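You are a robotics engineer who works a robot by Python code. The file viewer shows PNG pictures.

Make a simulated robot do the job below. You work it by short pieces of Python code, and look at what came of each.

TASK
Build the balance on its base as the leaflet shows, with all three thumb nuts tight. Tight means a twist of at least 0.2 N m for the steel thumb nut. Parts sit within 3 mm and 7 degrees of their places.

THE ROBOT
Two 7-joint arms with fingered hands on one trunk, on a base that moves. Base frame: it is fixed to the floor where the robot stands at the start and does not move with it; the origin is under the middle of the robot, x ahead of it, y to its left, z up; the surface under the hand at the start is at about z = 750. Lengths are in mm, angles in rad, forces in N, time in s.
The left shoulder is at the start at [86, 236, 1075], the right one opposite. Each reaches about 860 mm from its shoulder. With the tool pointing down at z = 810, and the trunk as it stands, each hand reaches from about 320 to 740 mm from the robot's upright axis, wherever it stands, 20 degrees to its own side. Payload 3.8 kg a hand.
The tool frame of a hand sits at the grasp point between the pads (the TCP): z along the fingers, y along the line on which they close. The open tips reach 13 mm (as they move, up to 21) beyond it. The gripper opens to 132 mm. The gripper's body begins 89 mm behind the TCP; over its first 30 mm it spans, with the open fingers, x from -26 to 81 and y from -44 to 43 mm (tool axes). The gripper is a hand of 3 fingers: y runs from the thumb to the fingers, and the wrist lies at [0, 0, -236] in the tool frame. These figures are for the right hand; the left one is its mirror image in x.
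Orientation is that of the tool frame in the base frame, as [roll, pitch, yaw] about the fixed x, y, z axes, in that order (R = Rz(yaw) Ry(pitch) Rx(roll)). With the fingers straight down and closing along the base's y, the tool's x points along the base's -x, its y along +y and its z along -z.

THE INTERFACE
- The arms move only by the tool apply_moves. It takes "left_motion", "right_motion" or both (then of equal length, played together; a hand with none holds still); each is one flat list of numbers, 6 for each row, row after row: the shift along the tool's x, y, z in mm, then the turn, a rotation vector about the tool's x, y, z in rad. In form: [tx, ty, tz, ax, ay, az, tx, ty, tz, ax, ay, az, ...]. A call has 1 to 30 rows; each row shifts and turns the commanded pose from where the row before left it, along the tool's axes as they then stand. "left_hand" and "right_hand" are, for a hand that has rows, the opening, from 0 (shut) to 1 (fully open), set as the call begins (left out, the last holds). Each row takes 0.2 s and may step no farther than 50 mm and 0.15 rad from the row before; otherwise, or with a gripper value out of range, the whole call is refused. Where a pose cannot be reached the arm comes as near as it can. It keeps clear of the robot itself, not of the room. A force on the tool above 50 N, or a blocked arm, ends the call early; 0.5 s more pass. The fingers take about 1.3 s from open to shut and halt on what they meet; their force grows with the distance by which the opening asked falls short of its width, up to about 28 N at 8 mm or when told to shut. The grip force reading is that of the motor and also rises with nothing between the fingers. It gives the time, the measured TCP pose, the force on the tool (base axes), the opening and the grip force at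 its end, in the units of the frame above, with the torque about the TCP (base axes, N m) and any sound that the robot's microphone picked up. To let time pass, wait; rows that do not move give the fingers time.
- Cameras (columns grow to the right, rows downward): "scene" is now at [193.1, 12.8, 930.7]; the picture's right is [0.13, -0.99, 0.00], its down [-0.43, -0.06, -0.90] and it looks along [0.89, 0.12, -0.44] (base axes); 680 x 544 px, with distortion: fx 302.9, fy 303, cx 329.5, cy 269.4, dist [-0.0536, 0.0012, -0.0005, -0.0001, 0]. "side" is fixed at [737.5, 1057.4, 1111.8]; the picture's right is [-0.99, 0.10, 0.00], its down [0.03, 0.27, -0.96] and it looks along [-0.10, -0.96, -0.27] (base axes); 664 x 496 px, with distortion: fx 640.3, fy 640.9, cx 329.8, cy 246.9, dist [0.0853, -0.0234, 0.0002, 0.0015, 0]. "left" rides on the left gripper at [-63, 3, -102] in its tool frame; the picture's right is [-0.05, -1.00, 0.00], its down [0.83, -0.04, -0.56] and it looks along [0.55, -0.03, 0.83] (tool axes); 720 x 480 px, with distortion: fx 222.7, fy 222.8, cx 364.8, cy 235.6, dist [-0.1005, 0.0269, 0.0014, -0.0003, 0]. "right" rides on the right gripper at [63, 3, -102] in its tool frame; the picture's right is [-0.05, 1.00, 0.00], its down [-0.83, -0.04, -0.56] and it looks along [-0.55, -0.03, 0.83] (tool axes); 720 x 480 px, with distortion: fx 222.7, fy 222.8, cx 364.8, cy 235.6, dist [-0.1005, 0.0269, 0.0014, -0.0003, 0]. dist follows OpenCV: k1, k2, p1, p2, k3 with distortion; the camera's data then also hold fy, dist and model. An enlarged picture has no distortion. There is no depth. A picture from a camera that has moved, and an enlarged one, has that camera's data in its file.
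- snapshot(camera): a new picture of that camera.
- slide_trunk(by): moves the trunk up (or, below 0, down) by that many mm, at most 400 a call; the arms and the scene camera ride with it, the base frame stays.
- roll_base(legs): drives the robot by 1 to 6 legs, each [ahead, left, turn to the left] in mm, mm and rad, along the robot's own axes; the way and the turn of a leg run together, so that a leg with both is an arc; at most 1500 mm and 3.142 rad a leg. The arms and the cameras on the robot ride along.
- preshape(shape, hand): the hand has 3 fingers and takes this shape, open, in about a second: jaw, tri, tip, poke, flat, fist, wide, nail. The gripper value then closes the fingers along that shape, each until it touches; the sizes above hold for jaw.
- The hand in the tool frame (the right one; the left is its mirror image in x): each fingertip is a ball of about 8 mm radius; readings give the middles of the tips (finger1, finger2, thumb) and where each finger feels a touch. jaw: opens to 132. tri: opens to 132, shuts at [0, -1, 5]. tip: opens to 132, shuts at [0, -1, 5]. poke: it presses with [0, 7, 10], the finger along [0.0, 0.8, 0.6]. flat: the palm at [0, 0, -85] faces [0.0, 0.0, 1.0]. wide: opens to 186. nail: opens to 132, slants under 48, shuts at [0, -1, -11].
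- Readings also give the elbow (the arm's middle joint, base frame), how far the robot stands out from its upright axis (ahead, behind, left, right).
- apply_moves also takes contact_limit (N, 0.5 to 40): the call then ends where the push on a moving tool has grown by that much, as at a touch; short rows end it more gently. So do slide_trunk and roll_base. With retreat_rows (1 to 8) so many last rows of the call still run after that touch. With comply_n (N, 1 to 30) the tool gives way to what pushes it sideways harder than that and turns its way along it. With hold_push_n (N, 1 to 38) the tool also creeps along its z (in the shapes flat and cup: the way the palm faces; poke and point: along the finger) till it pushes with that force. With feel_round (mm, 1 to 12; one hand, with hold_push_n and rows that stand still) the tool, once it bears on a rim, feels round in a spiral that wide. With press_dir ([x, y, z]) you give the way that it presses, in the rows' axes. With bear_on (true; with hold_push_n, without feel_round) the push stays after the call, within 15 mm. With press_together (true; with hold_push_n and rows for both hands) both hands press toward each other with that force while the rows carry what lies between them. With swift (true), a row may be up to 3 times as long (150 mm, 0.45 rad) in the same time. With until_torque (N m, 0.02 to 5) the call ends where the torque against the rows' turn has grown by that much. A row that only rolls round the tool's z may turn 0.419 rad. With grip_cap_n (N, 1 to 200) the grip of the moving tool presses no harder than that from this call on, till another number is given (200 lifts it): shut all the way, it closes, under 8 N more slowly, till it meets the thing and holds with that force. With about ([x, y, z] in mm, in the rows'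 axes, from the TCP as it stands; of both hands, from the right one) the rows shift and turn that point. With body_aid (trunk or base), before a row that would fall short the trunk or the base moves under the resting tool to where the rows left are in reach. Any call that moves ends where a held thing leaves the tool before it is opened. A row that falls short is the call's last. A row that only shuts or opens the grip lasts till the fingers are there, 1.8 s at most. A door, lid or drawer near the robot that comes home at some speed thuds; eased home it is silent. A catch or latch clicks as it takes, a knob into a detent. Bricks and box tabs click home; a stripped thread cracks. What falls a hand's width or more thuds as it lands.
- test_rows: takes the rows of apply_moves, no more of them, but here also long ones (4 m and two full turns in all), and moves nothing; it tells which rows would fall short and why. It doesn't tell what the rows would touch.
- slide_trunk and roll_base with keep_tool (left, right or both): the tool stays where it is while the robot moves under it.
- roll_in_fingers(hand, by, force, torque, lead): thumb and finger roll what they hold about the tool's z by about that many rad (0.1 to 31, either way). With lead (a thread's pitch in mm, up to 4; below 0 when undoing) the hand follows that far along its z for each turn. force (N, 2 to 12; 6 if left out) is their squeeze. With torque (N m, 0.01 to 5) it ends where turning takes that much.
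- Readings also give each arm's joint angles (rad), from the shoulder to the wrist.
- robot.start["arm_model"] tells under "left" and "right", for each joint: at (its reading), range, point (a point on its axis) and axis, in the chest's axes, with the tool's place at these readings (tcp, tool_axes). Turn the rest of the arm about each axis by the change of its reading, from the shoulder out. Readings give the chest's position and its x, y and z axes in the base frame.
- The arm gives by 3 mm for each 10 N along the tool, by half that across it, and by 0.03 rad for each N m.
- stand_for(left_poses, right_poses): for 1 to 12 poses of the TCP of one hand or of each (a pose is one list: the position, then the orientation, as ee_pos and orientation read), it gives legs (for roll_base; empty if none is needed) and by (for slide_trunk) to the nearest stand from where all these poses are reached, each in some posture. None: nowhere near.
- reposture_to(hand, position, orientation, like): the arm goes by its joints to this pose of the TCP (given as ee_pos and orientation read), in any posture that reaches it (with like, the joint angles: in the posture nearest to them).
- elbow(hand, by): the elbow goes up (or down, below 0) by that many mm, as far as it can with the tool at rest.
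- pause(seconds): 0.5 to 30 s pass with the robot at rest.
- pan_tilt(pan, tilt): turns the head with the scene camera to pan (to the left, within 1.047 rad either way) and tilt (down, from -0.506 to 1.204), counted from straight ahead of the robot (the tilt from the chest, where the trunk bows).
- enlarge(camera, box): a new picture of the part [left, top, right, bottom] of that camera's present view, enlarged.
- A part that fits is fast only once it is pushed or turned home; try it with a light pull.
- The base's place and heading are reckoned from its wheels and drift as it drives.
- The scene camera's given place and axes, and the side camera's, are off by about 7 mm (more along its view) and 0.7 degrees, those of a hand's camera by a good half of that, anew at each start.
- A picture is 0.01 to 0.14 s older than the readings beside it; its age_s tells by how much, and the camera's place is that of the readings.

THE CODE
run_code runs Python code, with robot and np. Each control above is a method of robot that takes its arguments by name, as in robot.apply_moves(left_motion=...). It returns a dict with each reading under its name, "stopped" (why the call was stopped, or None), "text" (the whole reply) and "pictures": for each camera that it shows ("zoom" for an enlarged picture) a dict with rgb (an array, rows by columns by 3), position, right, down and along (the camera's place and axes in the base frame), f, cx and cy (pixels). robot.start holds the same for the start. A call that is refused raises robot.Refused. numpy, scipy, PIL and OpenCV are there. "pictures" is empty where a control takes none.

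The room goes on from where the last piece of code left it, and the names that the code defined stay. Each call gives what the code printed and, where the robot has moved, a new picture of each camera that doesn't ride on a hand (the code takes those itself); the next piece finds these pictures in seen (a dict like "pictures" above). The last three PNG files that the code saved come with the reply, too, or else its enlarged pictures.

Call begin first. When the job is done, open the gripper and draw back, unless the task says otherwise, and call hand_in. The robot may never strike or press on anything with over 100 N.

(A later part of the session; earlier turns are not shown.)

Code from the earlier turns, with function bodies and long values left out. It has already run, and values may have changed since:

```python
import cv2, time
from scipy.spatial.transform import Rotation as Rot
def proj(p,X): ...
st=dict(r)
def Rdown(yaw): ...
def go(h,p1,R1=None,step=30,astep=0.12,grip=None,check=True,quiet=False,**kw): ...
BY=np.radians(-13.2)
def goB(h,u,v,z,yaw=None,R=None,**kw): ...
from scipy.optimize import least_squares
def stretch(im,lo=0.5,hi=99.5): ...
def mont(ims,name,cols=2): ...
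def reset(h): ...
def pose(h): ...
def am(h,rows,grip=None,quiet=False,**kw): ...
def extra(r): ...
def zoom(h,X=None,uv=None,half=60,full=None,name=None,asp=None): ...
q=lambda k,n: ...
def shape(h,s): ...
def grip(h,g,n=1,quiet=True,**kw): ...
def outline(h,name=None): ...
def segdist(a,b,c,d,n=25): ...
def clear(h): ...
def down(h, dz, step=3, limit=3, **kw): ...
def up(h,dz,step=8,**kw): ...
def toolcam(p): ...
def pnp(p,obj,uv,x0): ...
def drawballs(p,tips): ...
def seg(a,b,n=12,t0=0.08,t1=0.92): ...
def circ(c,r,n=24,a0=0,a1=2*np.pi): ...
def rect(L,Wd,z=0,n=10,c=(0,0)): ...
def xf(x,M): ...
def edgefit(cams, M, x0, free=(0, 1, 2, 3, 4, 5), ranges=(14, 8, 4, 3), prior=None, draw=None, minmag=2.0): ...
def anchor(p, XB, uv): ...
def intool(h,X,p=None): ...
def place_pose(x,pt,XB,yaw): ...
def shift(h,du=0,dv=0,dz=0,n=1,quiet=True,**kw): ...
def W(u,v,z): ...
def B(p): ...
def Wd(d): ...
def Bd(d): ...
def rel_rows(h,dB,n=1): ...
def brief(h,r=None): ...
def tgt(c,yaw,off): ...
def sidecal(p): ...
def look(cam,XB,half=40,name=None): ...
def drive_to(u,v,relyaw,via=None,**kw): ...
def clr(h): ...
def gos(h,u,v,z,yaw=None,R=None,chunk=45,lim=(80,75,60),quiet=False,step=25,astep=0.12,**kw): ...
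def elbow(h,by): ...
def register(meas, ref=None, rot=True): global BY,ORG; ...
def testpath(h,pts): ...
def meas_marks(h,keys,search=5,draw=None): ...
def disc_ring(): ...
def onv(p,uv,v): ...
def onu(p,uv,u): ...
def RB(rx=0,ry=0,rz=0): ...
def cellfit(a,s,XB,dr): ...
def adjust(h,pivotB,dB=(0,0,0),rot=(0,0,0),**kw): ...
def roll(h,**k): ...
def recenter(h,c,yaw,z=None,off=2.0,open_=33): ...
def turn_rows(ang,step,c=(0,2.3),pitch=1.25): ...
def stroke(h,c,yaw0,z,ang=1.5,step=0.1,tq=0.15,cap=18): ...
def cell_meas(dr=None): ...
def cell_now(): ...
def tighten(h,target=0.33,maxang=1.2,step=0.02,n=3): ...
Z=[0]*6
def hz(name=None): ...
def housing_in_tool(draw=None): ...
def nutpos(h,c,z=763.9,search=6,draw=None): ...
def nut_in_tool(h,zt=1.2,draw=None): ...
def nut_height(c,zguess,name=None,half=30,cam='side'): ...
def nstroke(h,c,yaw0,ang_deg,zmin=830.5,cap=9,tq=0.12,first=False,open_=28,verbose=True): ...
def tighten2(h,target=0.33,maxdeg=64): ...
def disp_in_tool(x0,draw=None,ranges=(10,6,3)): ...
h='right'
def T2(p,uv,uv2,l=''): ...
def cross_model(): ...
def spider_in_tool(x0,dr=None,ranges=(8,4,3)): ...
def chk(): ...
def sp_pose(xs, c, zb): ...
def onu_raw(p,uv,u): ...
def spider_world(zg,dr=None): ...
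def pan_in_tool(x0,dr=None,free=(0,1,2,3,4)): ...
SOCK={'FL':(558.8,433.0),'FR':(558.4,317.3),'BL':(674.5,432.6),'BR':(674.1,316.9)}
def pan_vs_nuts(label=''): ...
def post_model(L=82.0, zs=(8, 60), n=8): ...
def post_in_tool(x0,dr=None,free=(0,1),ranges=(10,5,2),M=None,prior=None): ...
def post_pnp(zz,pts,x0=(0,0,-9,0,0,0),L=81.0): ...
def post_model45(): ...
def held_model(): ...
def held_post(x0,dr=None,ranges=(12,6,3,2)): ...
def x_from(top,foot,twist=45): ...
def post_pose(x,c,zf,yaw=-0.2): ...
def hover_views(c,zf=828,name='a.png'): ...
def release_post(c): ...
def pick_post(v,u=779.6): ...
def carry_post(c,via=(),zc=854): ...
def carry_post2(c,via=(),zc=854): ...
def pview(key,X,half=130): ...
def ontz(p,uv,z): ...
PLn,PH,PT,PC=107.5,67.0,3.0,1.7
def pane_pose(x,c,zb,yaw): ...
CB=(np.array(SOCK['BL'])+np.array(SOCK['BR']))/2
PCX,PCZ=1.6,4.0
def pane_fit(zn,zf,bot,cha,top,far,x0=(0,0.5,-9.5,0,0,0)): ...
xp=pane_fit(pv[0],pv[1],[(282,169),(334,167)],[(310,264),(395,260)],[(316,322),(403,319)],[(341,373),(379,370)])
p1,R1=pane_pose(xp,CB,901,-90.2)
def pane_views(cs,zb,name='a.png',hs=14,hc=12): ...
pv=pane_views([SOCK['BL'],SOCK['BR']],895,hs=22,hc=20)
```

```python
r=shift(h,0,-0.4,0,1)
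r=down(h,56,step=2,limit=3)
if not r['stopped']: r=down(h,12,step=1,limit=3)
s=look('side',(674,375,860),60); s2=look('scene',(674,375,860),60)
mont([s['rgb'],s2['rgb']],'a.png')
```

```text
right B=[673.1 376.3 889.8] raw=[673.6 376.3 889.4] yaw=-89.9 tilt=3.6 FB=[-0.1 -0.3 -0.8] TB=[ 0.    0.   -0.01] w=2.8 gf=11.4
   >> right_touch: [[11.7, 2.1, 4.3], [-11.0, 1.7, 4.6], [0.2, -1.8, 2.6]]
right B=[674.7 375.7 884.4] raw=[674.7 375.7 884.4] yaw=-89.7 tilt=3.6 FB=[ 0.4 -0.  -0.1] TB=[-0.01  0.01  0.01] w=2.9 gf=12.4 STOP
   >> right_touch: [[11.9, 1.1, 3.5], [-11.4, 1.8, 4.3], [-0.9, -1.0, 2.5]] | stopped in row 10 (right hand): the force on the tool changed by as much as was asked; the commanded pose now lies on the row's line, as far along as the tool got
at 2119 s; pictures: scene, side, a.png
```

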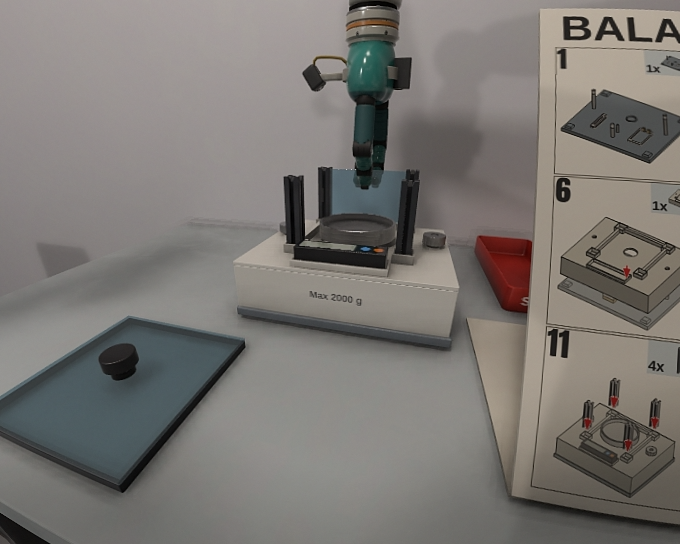

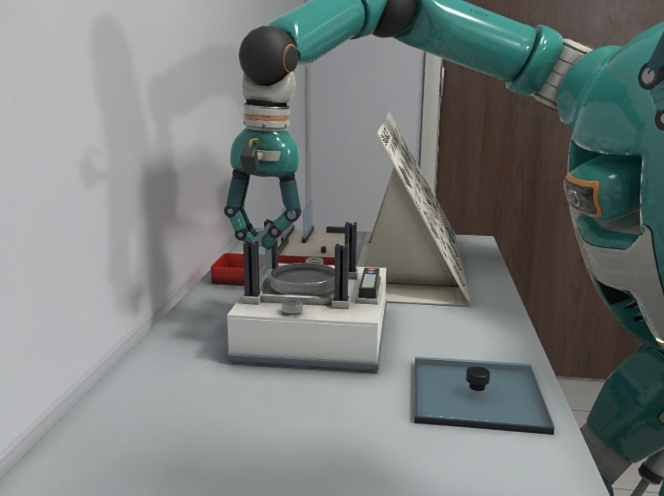

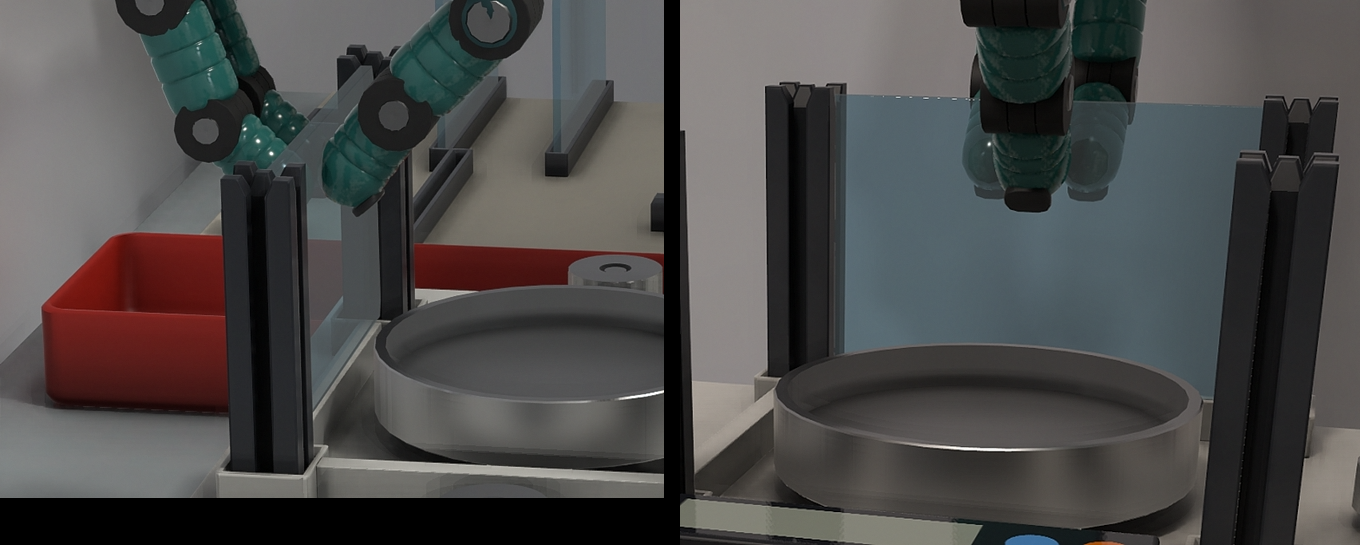

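```python
r=am(h,[Z]*5,hold_push_n=4,quiet=True); brief(h,r); extra(r)
s0=look('scene',(674,375,860),60)
r=grip(h,18/132,n=4,grip_cap_n=200); extra(r); reset(h)
r=up(h,45,step=5)
s=look('side',(674,375,860),60); s2=look('scene',(674,375,860),60); s3=look('side',(674,375,826),25)
z=zoom(h,X=W(674,400,850),half=90)
mont([s['rgb'],s2['rgb'],stretch(s3['rgb']),stretch(z['rgb'])],'a.png')
```

```text
right B=[674.5 375.9 884. ] raw=[674.5 375.9 884. ] yaw=-89.7 tilt=3.6 FB=[ 0.1 -1.   4.4] TB=[ 0.03 -0.05 -0.02] w=2.9 gf=12.3
   >> left_mean force: [-0.25, 0.08, -0.02] | right_mean force: [-0.25, -1.09, 3.18] | right_touch: [[11.7, 2.2, 4.7], [-11.2, 1.7, 4.2], [0.5, -1.5, 3.4]]
   >> left_mean force: [0.02, -0.14, -0.23] | right_mean force: [-0.2, 0.15, 0.26]
right B=[673.6 376.3 927.8] raw=[672.8 376.7 926.5] yaw=-89.7 tilt=3.6 FB=[ 0.3 -0.5  1.2] TB=[-0.01 -0.01  0.02] w=17.3 gf=0.1
at 2125 s; pictures: scene, side, a.png
```

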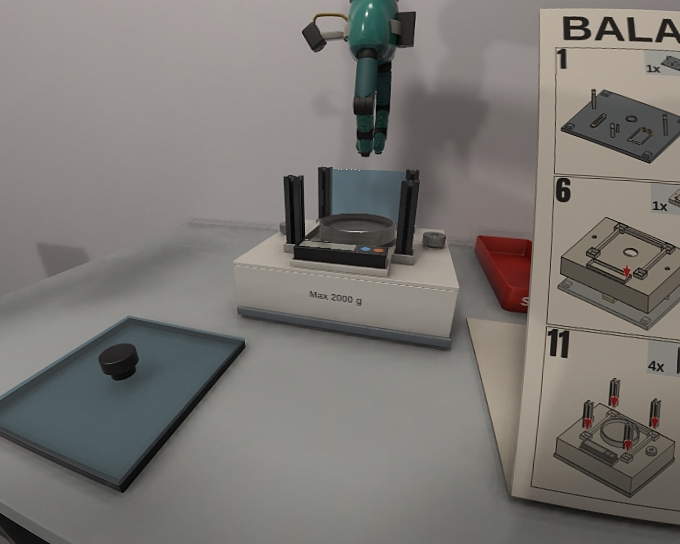

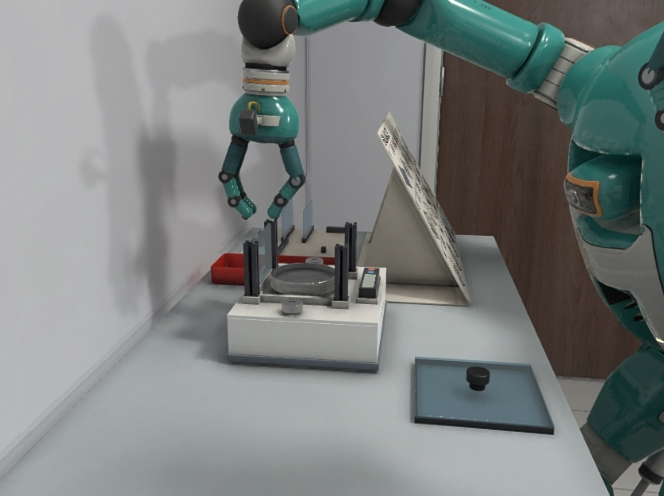

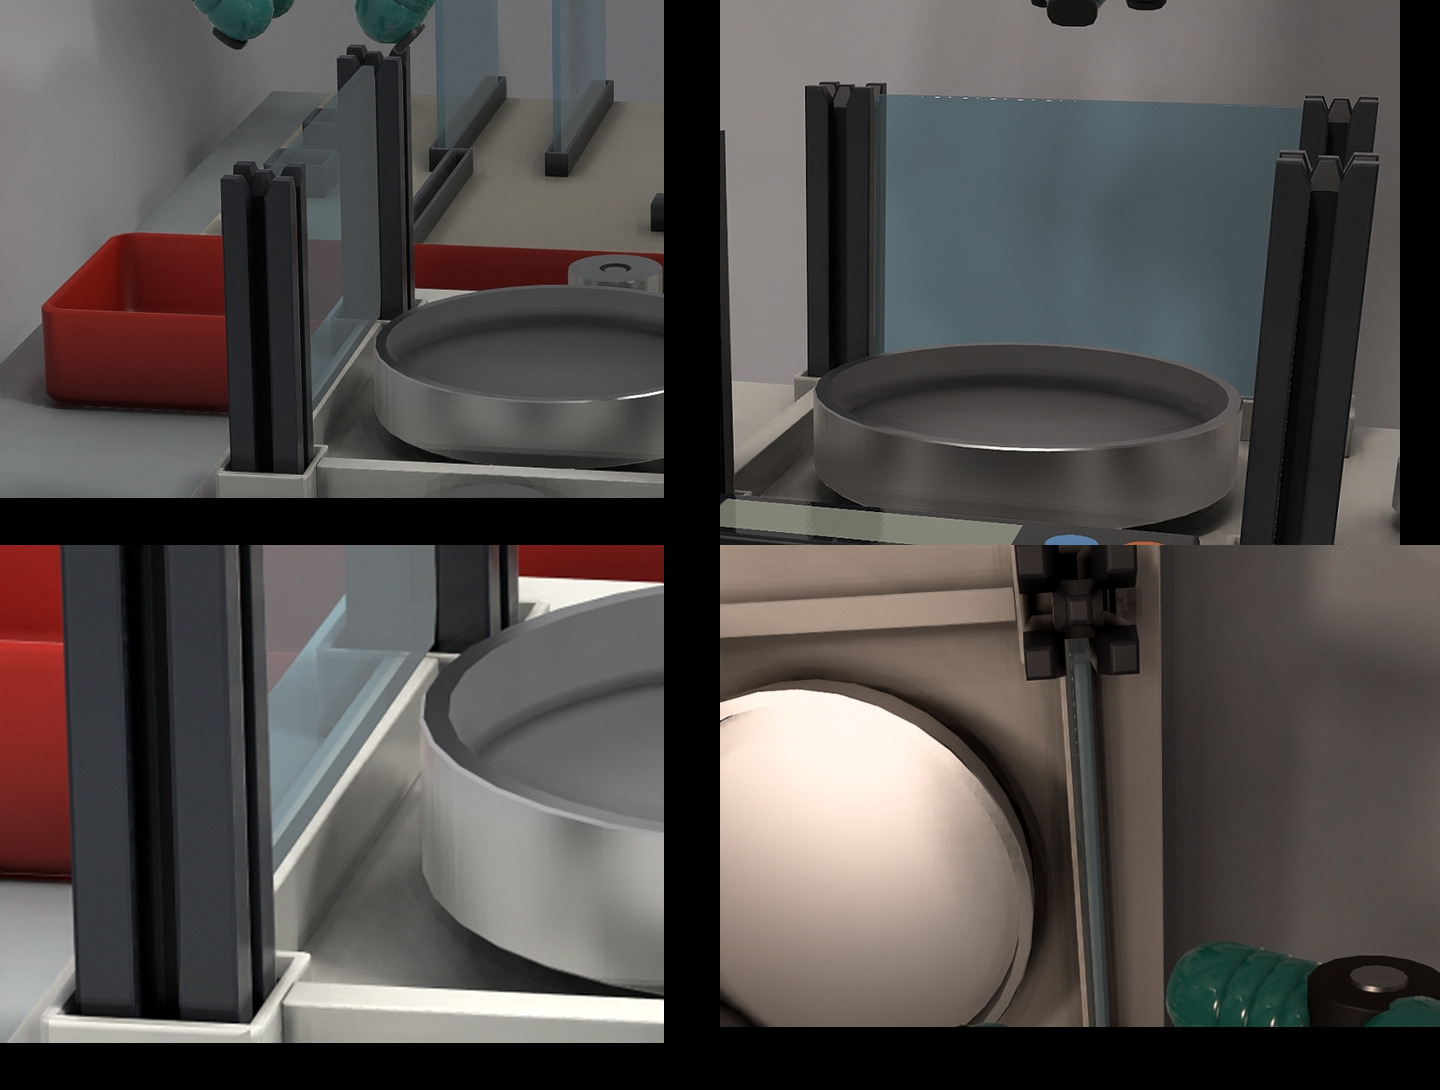

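```python
CL=(np.array(SOCK['BL'])+np.array(SOCK['FL']))/2; CR=(np.array(SOCK['BR'])+np.array(SOCK['FR']))/2
testpath(h,[(725,230,972,-90),(725,230,972,0),(CL[0],CL[1],972,0),(CL[0],CL[1],880,0)])
testpath(h,[(725,230,972,-90),(725,230,972,0),(CR[0],CR[1],972,0),(CR[0],CR[1],880,0)])
gos(h,730,230,935,-90,quiet=True)
gos(h,734.8,-120.3,880,-90)
r=goB(h,734.8,-120.3,840,-90,step=8)
z1=zoom(h,uv=(362,115),half=30); z3=zoom(h,uv=(368,270),half=30)
mont([stretch(z1['rgb']),stretch(z3['rgb'])],'a.png')
```

```text
every row is in reach
every row is in reach
right B=[ 734.7 -120.3  880. ] raw=[ 733.4 -120.2  880.5] yaw=-90.0 tilt=0.1 FB=[-0.   0.6  0.8] TB=[-0.01 -0.01  0.01] w=17.3 gf=0.1
   min clearance [175. 136. 201.] now [175. 136. 206.] elbow [ 445. -167. 1172.]
right B=[ 734.6 -120.3  840. ] raw=[ 732.7 -119.9  840.6] yaw=-90.0 tilt=0.0 FB=[-0.1  0.5  0.1] TB=[-0.    0.01 -0.04] w=17.3 gf=0.0
at 2136 s; pictures: scene, side, a.png
```

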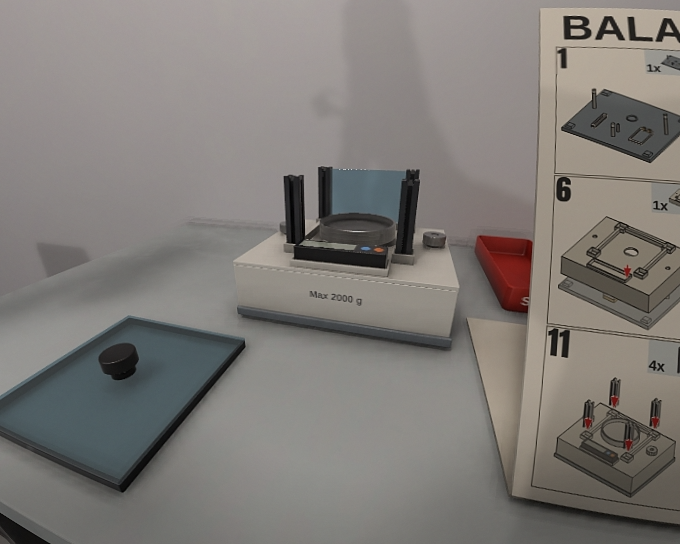

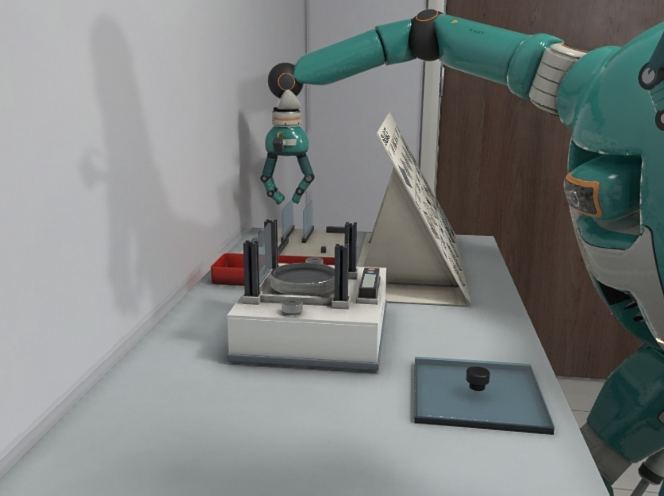

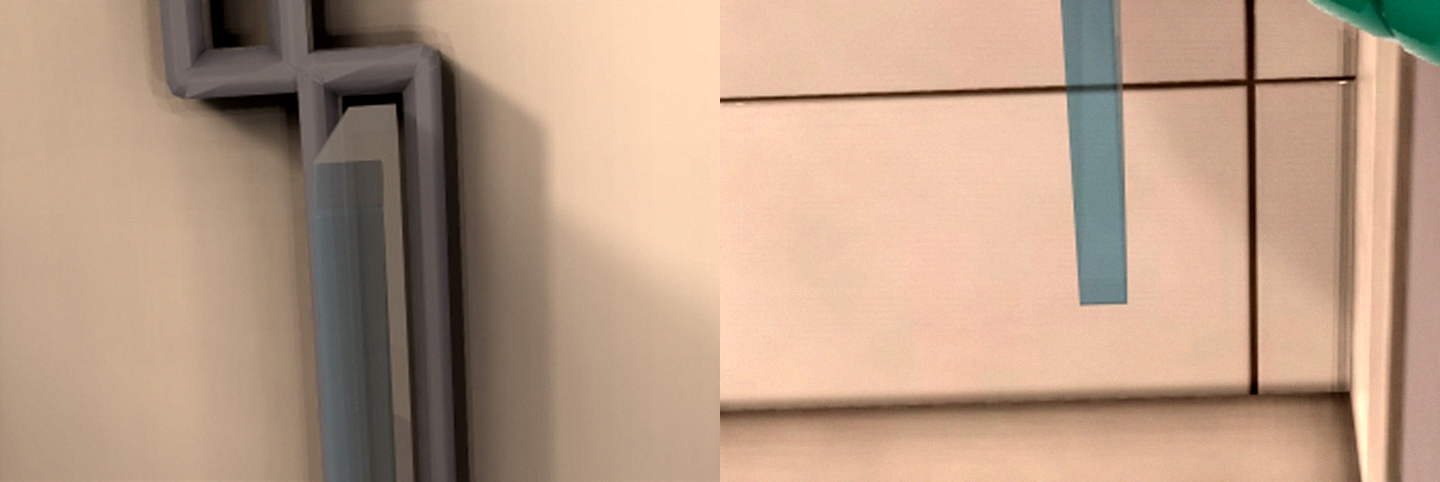

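```python
PLn=107.9; PH=68.0
xq=pane_fit(z1,z3,[(349,107),(397,105)],[(314,163),(383,160)],[(316,207),(386,204)],[(360,304),(407,303)],x0=(0,0,19,0,0,0))
def take_pane(xq):
    assert abs(xq[0])<4 and abs(xq[1])<4 and 15<xq[2]<23
    r=am(h,[[xq[0],xq[1]-0.3,0,0,0,0]],quiet=True)
    r=down(h,xq[2]+9.5,step=4,limit=3); assert not r['stopped']
    r=grip(h,8/132,n=3); chk()
    r=grip(h,0,n=5,grip_cap_n=12); chk(); print(st['right_fingertips'])
    r=up(h,4,step=1); r=am(h,[Z]*10,quiet=True); chk()
    r=up(h,12,step=1.5); r=am(h,[Z]*25,quiet=True); chk(); print(st['right_fingertips'])
    za=zoom(h,uv=(362,115),half=30)
    r=am(h,[Z]*25,quiet=True); chk(); print(st['right_fingertips'])
    zn=zoom(h,uv=(362,115),half=30); zf=zoom(h,uv=(372,305),half=30)
    mont([stretch(zn['rgb']),stretch(zf['rgb']),stretch(za['rgb'])],'a.png'); return zn,zf
zn,zf=take_pane(xq)
```

```text
pane [ 1.02  0.73 16.32] [-0.1  -0.2   0.34] bottom mid [ 0.79  0.85 84.32] res 3.6
right B=[ 734.9 -119.2  814.1] raw=[ 735.  -119.6  813.2] yaw=-90.0 tilt=0.0 FB=[-0.4  0.6  0.3] TB=[-0.01 -0.   -0.03] w=17.3 gf=0.1
  w 7.5 gf 0.0 [[11.7, 2.2, 4.7], [-11.2, 1.7, 4.2], [0.5, -1.5, 3.4]] [0.5 0.1 0. ]
  w 1.1 gf 12.0 [[12.6, 0.3, 5.2], [-11.0, 1.4, 5.2], [-0.2, -2.4, 3.3]] [ 0.8  0.1 -0.2]
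[[11.7, 7.2, 5.4], [-11.6, 7.3, 4.8], [-0.4, -8.6, 2.9]]
right B=[ 735.  -119.3  818.1] raw=[ 735.5 -119.6  818.1] yaw=-90.0 tilt=0.0 FB=[ 0.1 -0.9  0.4] TB=[ 0.01 -0.01  0.01] w=1.1 gf=12.3
   >> right_touch: [[12.3, 1.2, 5.3], [-11.0, 0.7, 5.7], [0.0, -2.0, 3.4]]
  w 1.1 gf 12.0 [[12.9, 1.0, 5.2], [-11.2, 0.4, 5.3], [-1.0, -2.1, 3.8]] [-0.1  0.3  0.3]
right B=[ 734.9 -119.4  830.1] raw=[ 734.4 -120.8  830. ] yaw=-90.0 tilt=0.1 FB=[-0.1  0.4 -0.3] TB=[ 0.02 -0.01 -0.01] w=1.1 gf=12.0
   >> right_touch: [[10.8, 1.2, 4.4], [-11.8, 2.1, 3.5], [-0.1, -0.9, 3.8]]
  w 1.3 gf 11.9 [[10.9, 0.4, 4.0], [-11.9, 0.7, 3.6], [0.3, -1.2, 3.6]] [-0.6  0.6 -0.5]
[[12.0, 7.6, 3.5], [-11.6, 7.3, 4.8], [-0.4, -8.6, 2.9]]
  w 1.3 gf 12.3 [[10.5, 0.6, 4.0], [-12.1, 0.8, 3.8], [-0.2, -2.8, 4.5]] [-0.8 -0.1 -0.7]
[[12.0, 7.6, 3.5], [-11.6, 7.3, 4.8], [-0.4, -8.6, 2.9]]
at 2157 s; pictures: scene, side, a.png
```

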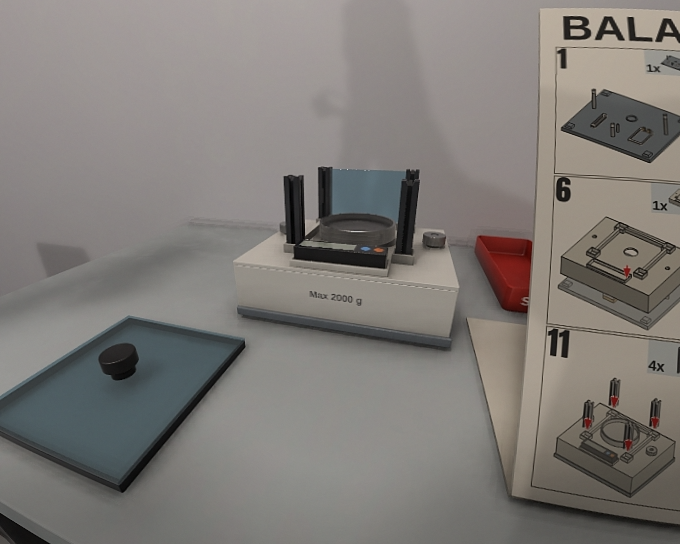

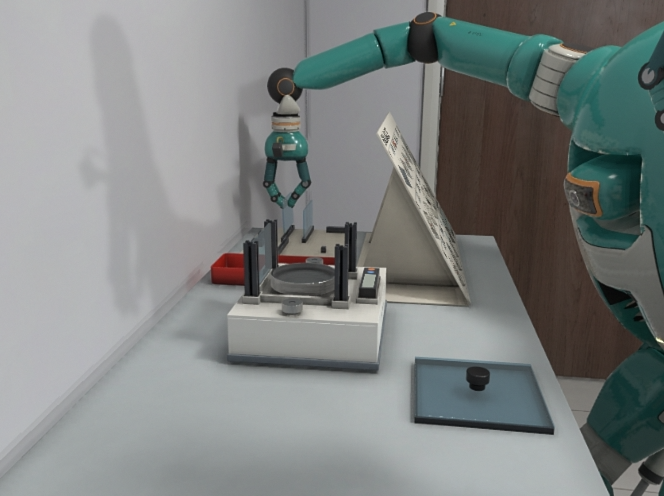

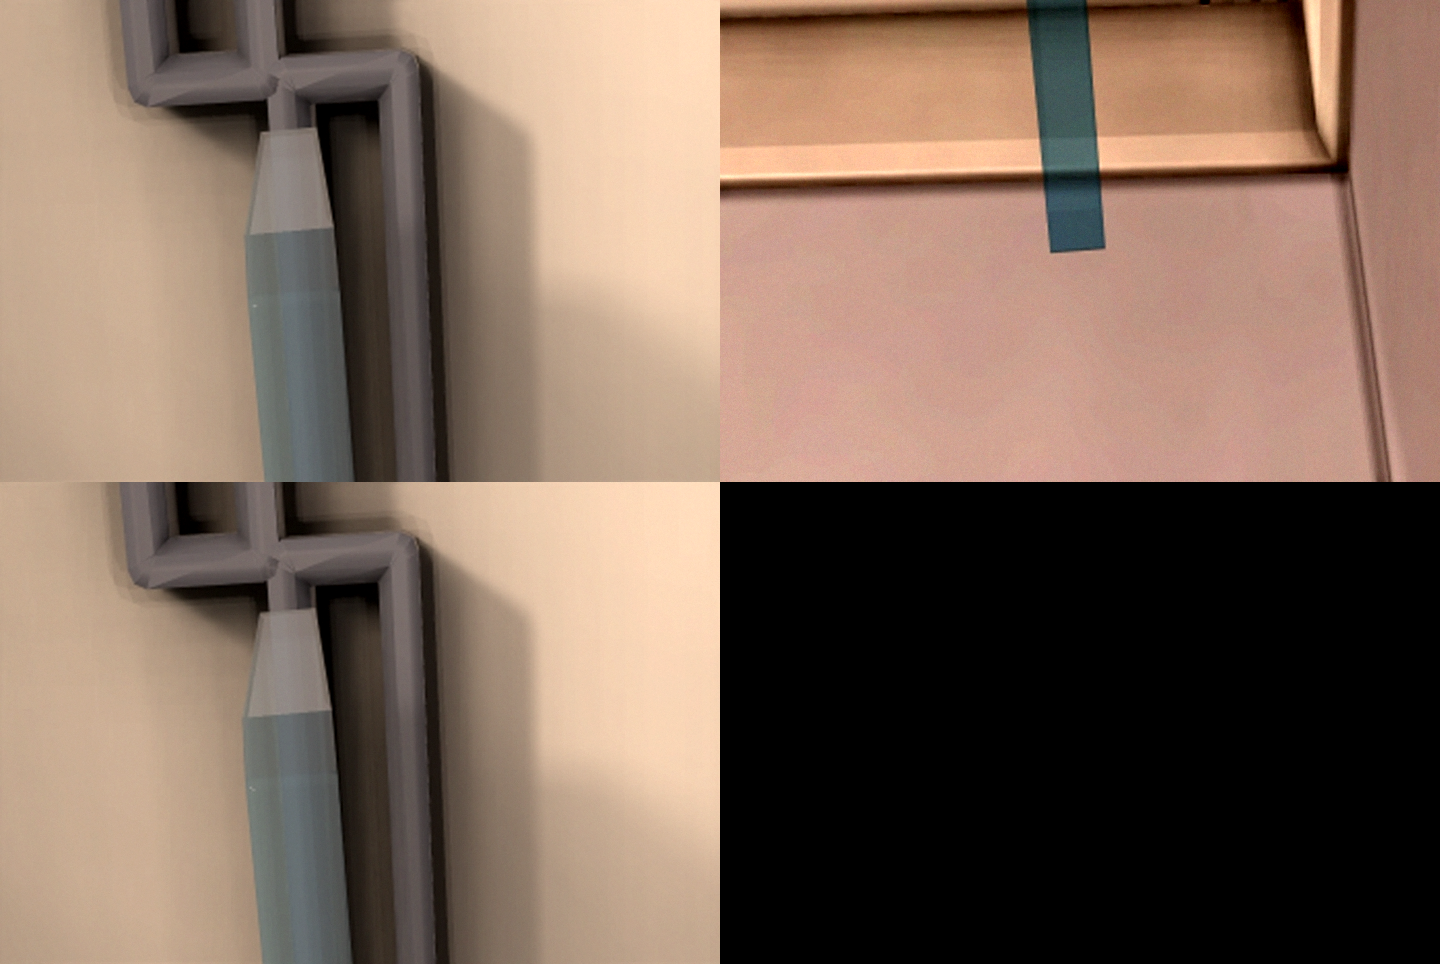

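```python
xp=pane_fit(zn,zf,[(261,132),(317,128)],[(245,236),(333,228)],[(248,294),(340,287)],[(331,253),(385,248)])
r=up(h,20,step=4); pp=B(pose(h)[0])
r=gos(h,pp[0],pp[1],925,-90,step=9,chunk=90,quiet=True); chk()
r=gos(h,728,225,975,-90,step=12,chunk=90); chk()
r=gos(h,722,235,975,0,astep=0.07); chk()
p1,R1=pane_pose(xp,CL,914,-0.2); r=gos(h,*B(p1),R=R1,step=11,chunk=70); chk()
zn=zoom(h,uv=(362,115),half=30); zf=zoom(h,uv=(372,305),half=30)
mont([stretch(zn['rgb']),stretch(zf['rgb'])],'a.png')
```

```text
pane [  0.49   0.54 -10.92] [ 2.45  0.39 -0.82] bottom mid [ 0.93 -2.36 57.02] res 4.6
right B=[ 734.9 -119.4  850.1] raw=[ 734.1 -119.8  850.4] yaw=-90.0 tilt=0.1 FB=[-0.5  0.6 -1.1] TB=[ 0.01 -0.03  0.01] w=0.7 gf=12.2
   >> right_touch: [[11.9, 1.4, 4.7], [-11.2, 1.2, 4.7], [0.2, -2.0, 3.9]]
  w 0.7 gf 12.2 [[11.9, 0.6, 5.7], [-11.5, 0.3, 3.4], [0.2, -1.2, 4.3]] [-0.3  0.5 -0.3]
right B=[728.1 225.1 975. ] raw=[728.8 226.4 975.1] yaw=-90.0 tilt=0.2 FB=[-0.   0.9  0.2] TB=[-0.01 -0.03  0.02] w=0.4 gf=11.5
   min clearance [192. 173. 200.] now [192. 205. 200.] elbow [ 516.   17. 1224.]
  w 0.4 gf 11.5 [[12.6, 0.6, 4.5], [-12.0, 0.9, 3.9], [-0.5, -2.2, 4.0]] [-0.   0.9  0.2]
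right B=[722. 235. 975.] raw=[722.2 235.1 975.1] yaw=-0.0 tilt=0.2 FB=[0.3 0.7 0.1] TB=[0.02 0.   0.01] w=0.2 gf=11.8
   min clearance [174. 186. 193.] now [174. 186. 193.] elbow [ 523.   12. 1204.]
  w 0.2 gf 11.8 [[11.0, 1.3, 3.8], [-11.6, 1.0, 3.7], [0.1, -1.6, 3.9]] [0.3 0.7 0.1]
right B=[617.3 432.8 971.1] raw=[618.5 434.1 970.8] yaw=-1.0 tilt=2.6 FB=[0.4 0.3 0.1] TB=[ 0.02 -0.03 -0.03] w=0.7 gf=12.0
   min clearance [177. 190. 171.] now [184. 192. 214.] elbow [ 512.  144. 1211.]
  w 0.7 gf 12.0 [[10.5, 0.6, 3.2], [-12.2, 2.5, 5.5], [0.4, -0.7, 3.2]] [0.4 0.3 0.1]
at 2181 s; pictures: scene, side, a.png
```

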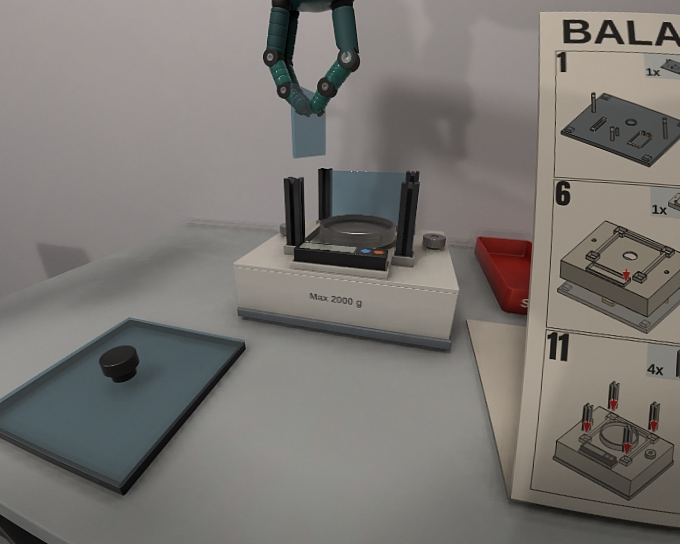

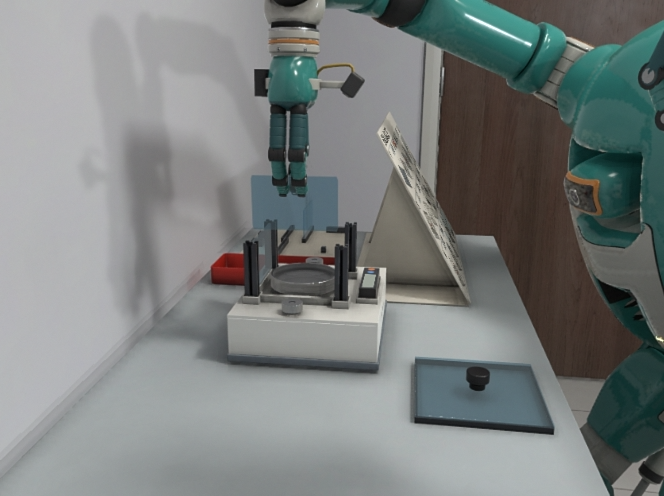

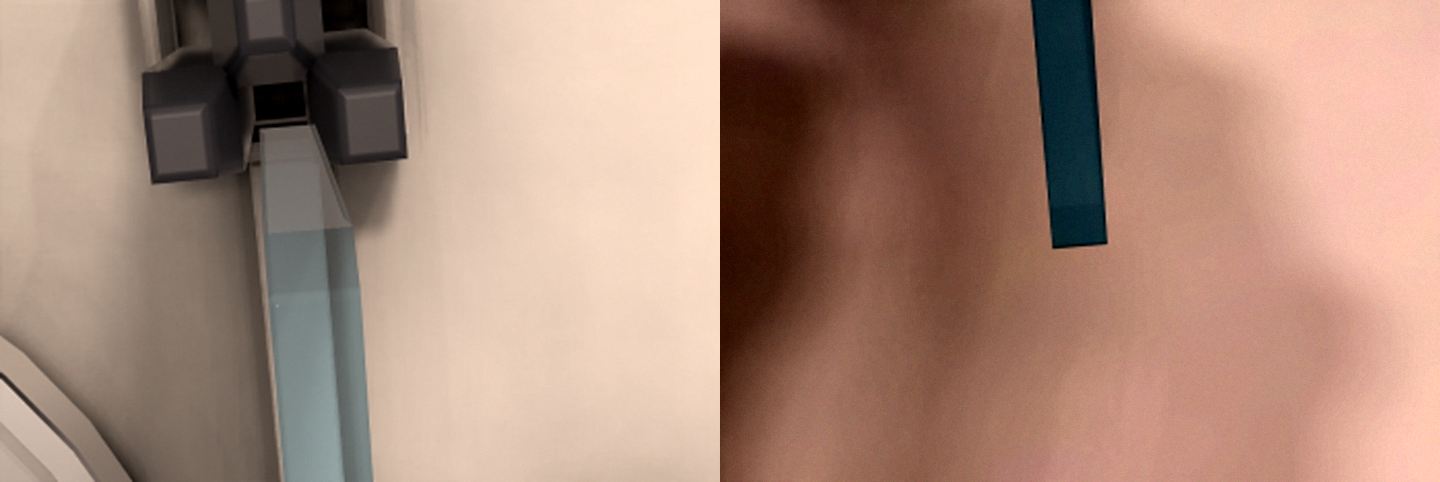

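```python
xp=pane_fit(zn,zf,[(259,129),(315,125)],[(267,233),(354,227)],[(271,294),(360,287)],[(333,248),(388,243)])
p1,R1=pane_pose(xp,CL,900.5,-0.2); r=go(h,p1,R1,step=3,astep=0.02); chk()
pv=pane_views([SOCK['FL'],SOCK['BL']],899,hs=22,hc=20)
```

```text
pane [  0.46   0.98 -10.7 ] [ 3.19  0.54 -0.51] bottom mid [ 1.09 -2.81 57.19] res 4.2
right B=[617.3 432.5 957.9] raw=[617.9 433.5 959. ] yaw=-0.7 tilt=3.3 FB=[-0.1  1.   1. ] TB=[ 0.02  0.   -0.02] w=0.7 gf=11.5
   >> right_touch: [[11.2, 1.3, 3.9], [-12.2, 1.4, 4.5], [0.0, -0.2, 3.7]]
  w 0.7 gf 11.5 [[11.2, 1.3, 3.9], [-12.2, 1.4, 4.5], [0.0, -0.2, 3.7]] [-0.1  1.   1. ]
at 2183 s; pictures: scene, side, a.png
```

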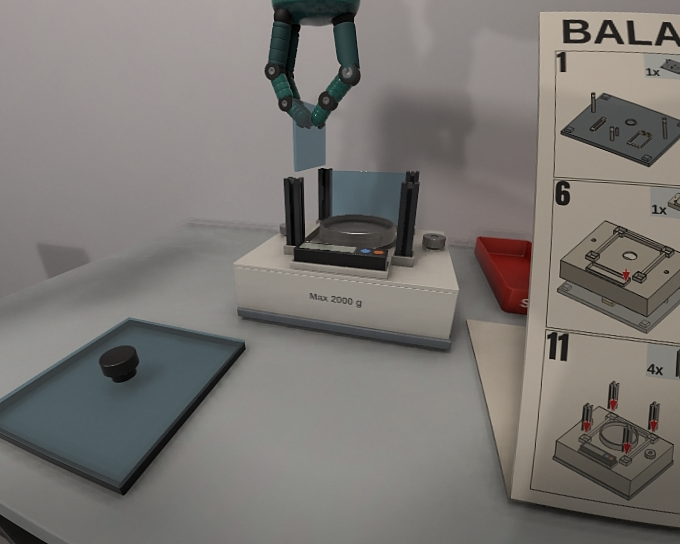

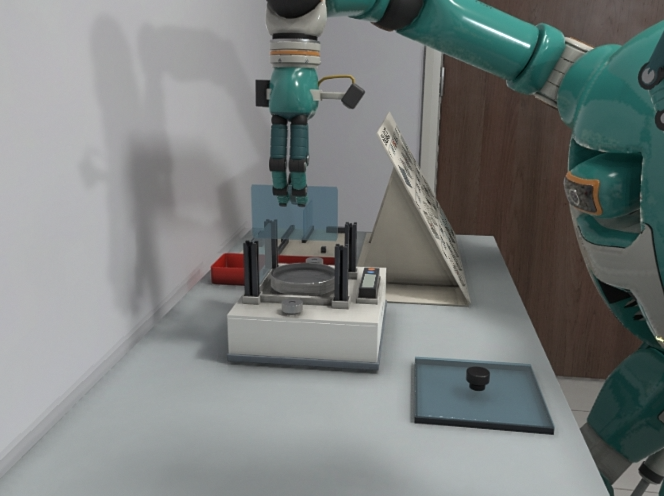

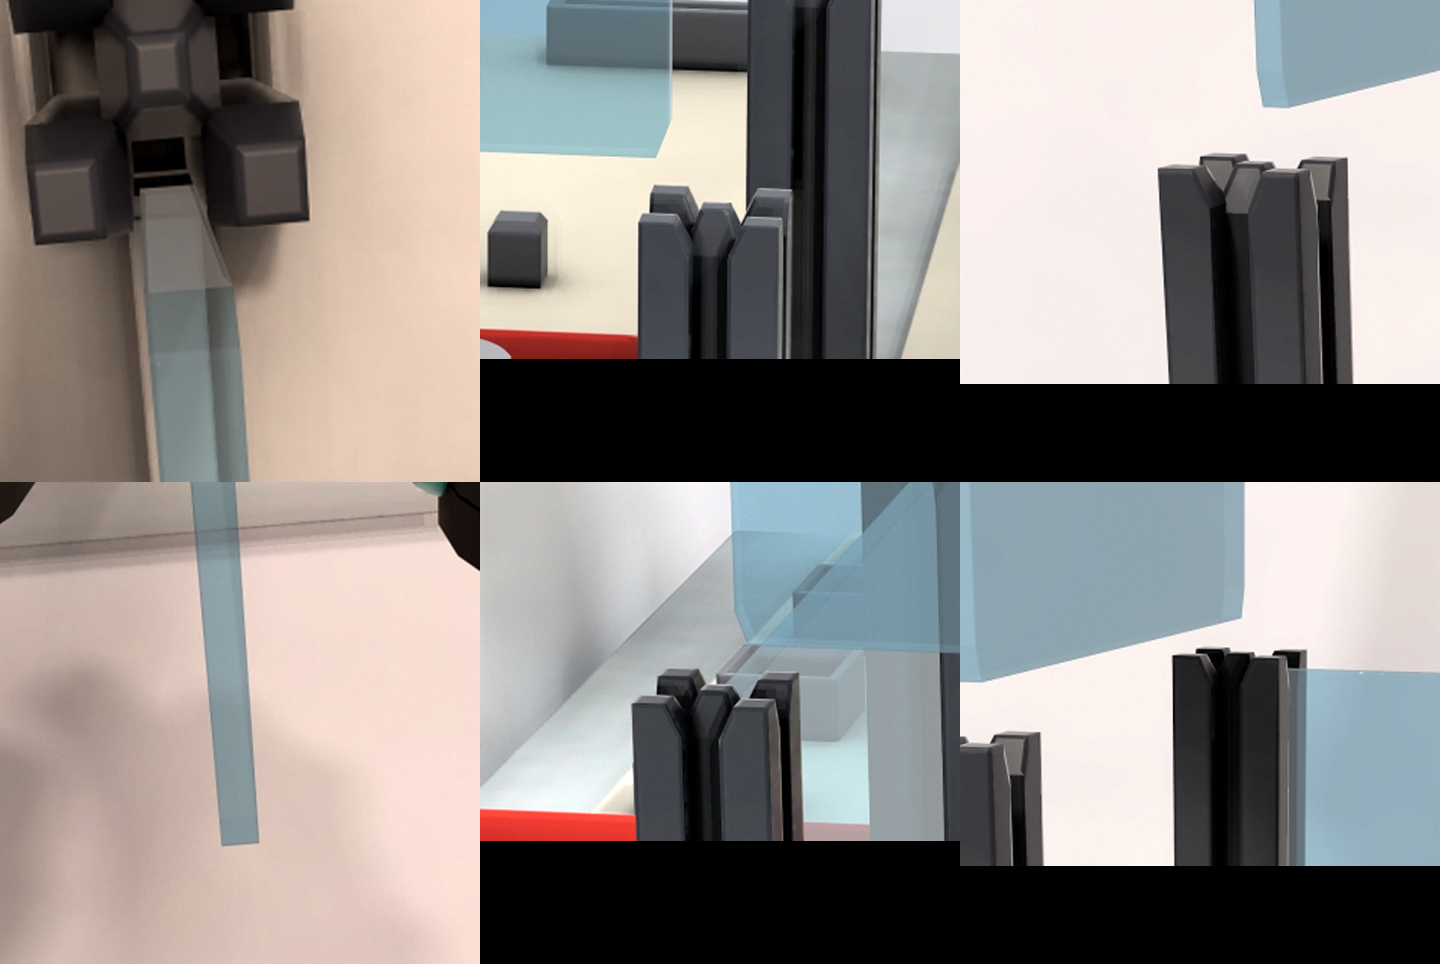

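```python
r=adjust(h,(CL[0],CL[1],901),(-1.45,-0.1,0),(0,0,-0.3),quiet=True)
r=down(h,13,step=1,limit=3)
pv=pane_views([SOCK['FL'],SOCK['BL']],895,hs=22,hc=20)
```

```text
right B=[615.9 432.5 944.9] raw=[615.3 432.6 945.1] yaw=-1.0 tilt=3.3 FB=[ 0.3 -0.  -1. ] TB=[0.03 0.01 0.  ] w=0.7 gf=11.9
   >> right_touch: [[10.8, 1.6, 3.9], [-12.1, 1.7, 4.8], [0.1, -1.6, 4.7]]
at 2186 s; pictures: scene, side, a.png
```

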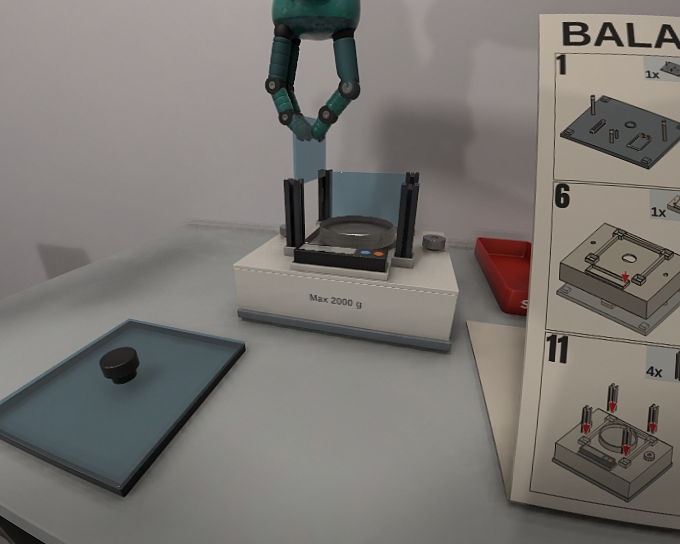

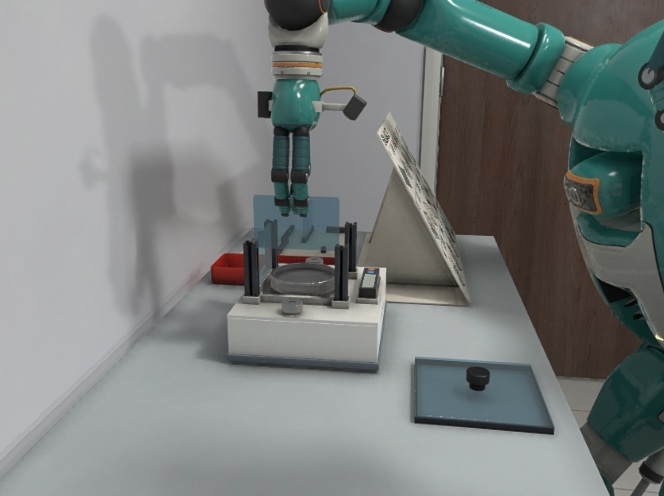

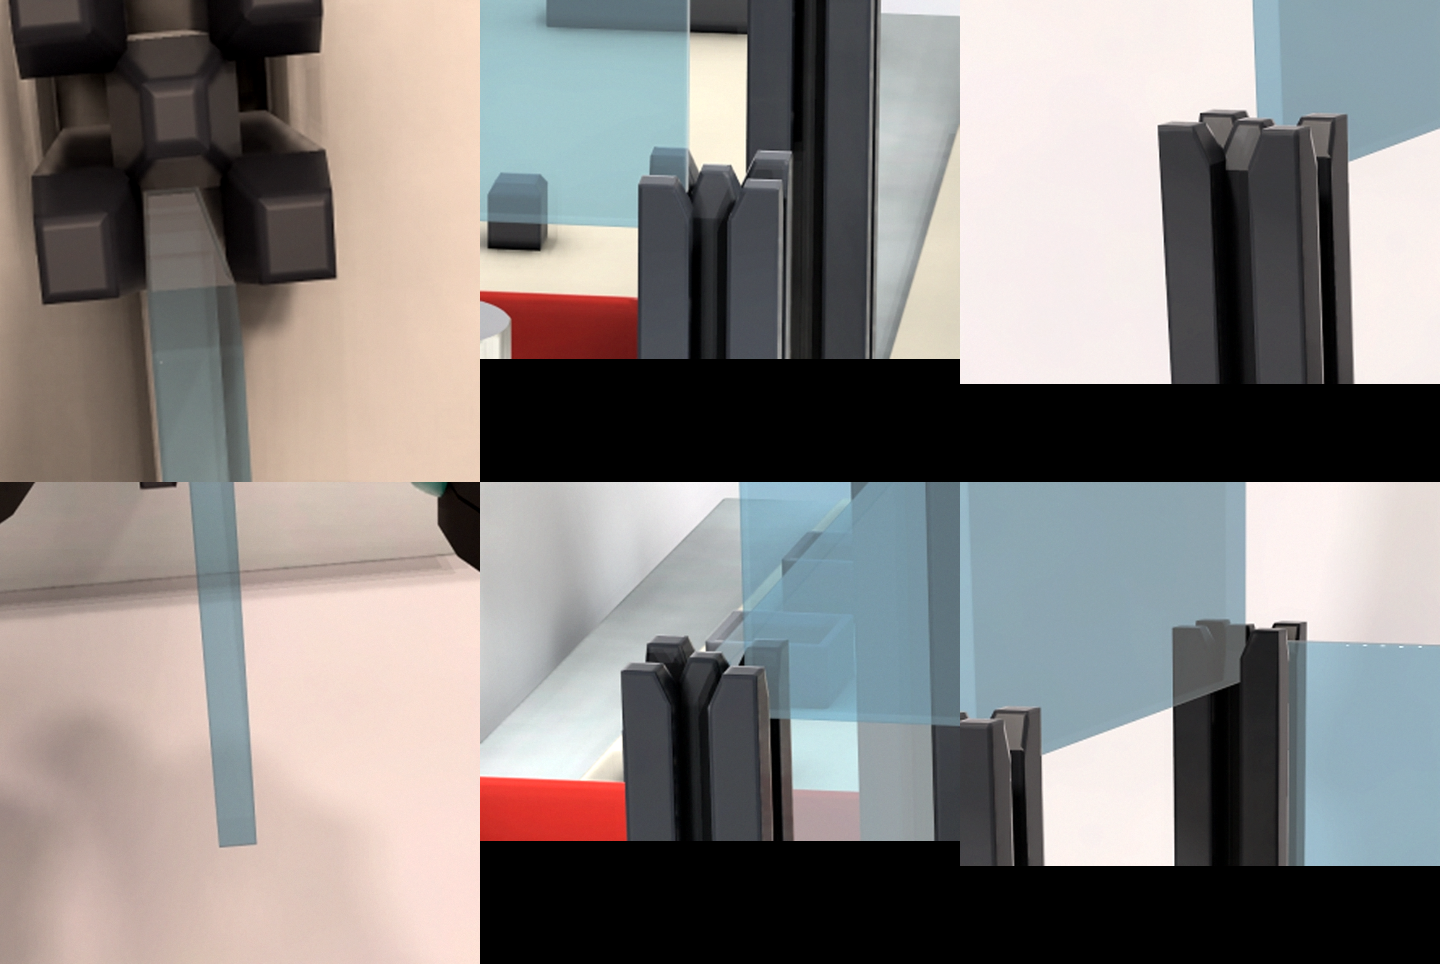

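```python
r=shift(h,0.4,0,0,1)
r=down(h,54,step=2,limit=3)
if not r['stopped']: r=down(h,12,step=1,limit=3)
s=look('side',(616,433,860),60); s2=look('scene',(616,433,860),60)
mont([s['rgb'],s2['rgb']],'a.png')
```

```text
right B=[616.3 432.4 891. ] raw=[616.9 432.  892.2] yaw=-1.0 tilt=3.2 FB=[-0.5  1.7 -0.1] TB=[0.01 0.01 0.03] w=0.7 gf=12.2
   >> right_touch: [[10.8, 1.9, 5.6], [-11.8, 2.4, 3.6], [0.5, -1.1, 4.6]]
right B=[617.5 434.  883.8] raw=[617.5 434.  883.8] yaw=-1.2 tilt=3.2 FB=[ 0.  -0.1  0.2] TB=[ 0.03 -0.01  0.  ] w=0.7 gf=12.2 STOP
   >> right_touch: [[10.6, 0.5, 5.0], [-12.1, 1.8, 4.5], [-0.3, -0.8, 4.1]] | stopped in row 12 (right hand): the force on the tool changed by as much as was asked; the commanded pose now lies on the row's line, as far along as the tool got
at 2195 s; pictures: scene, side, a.png
```

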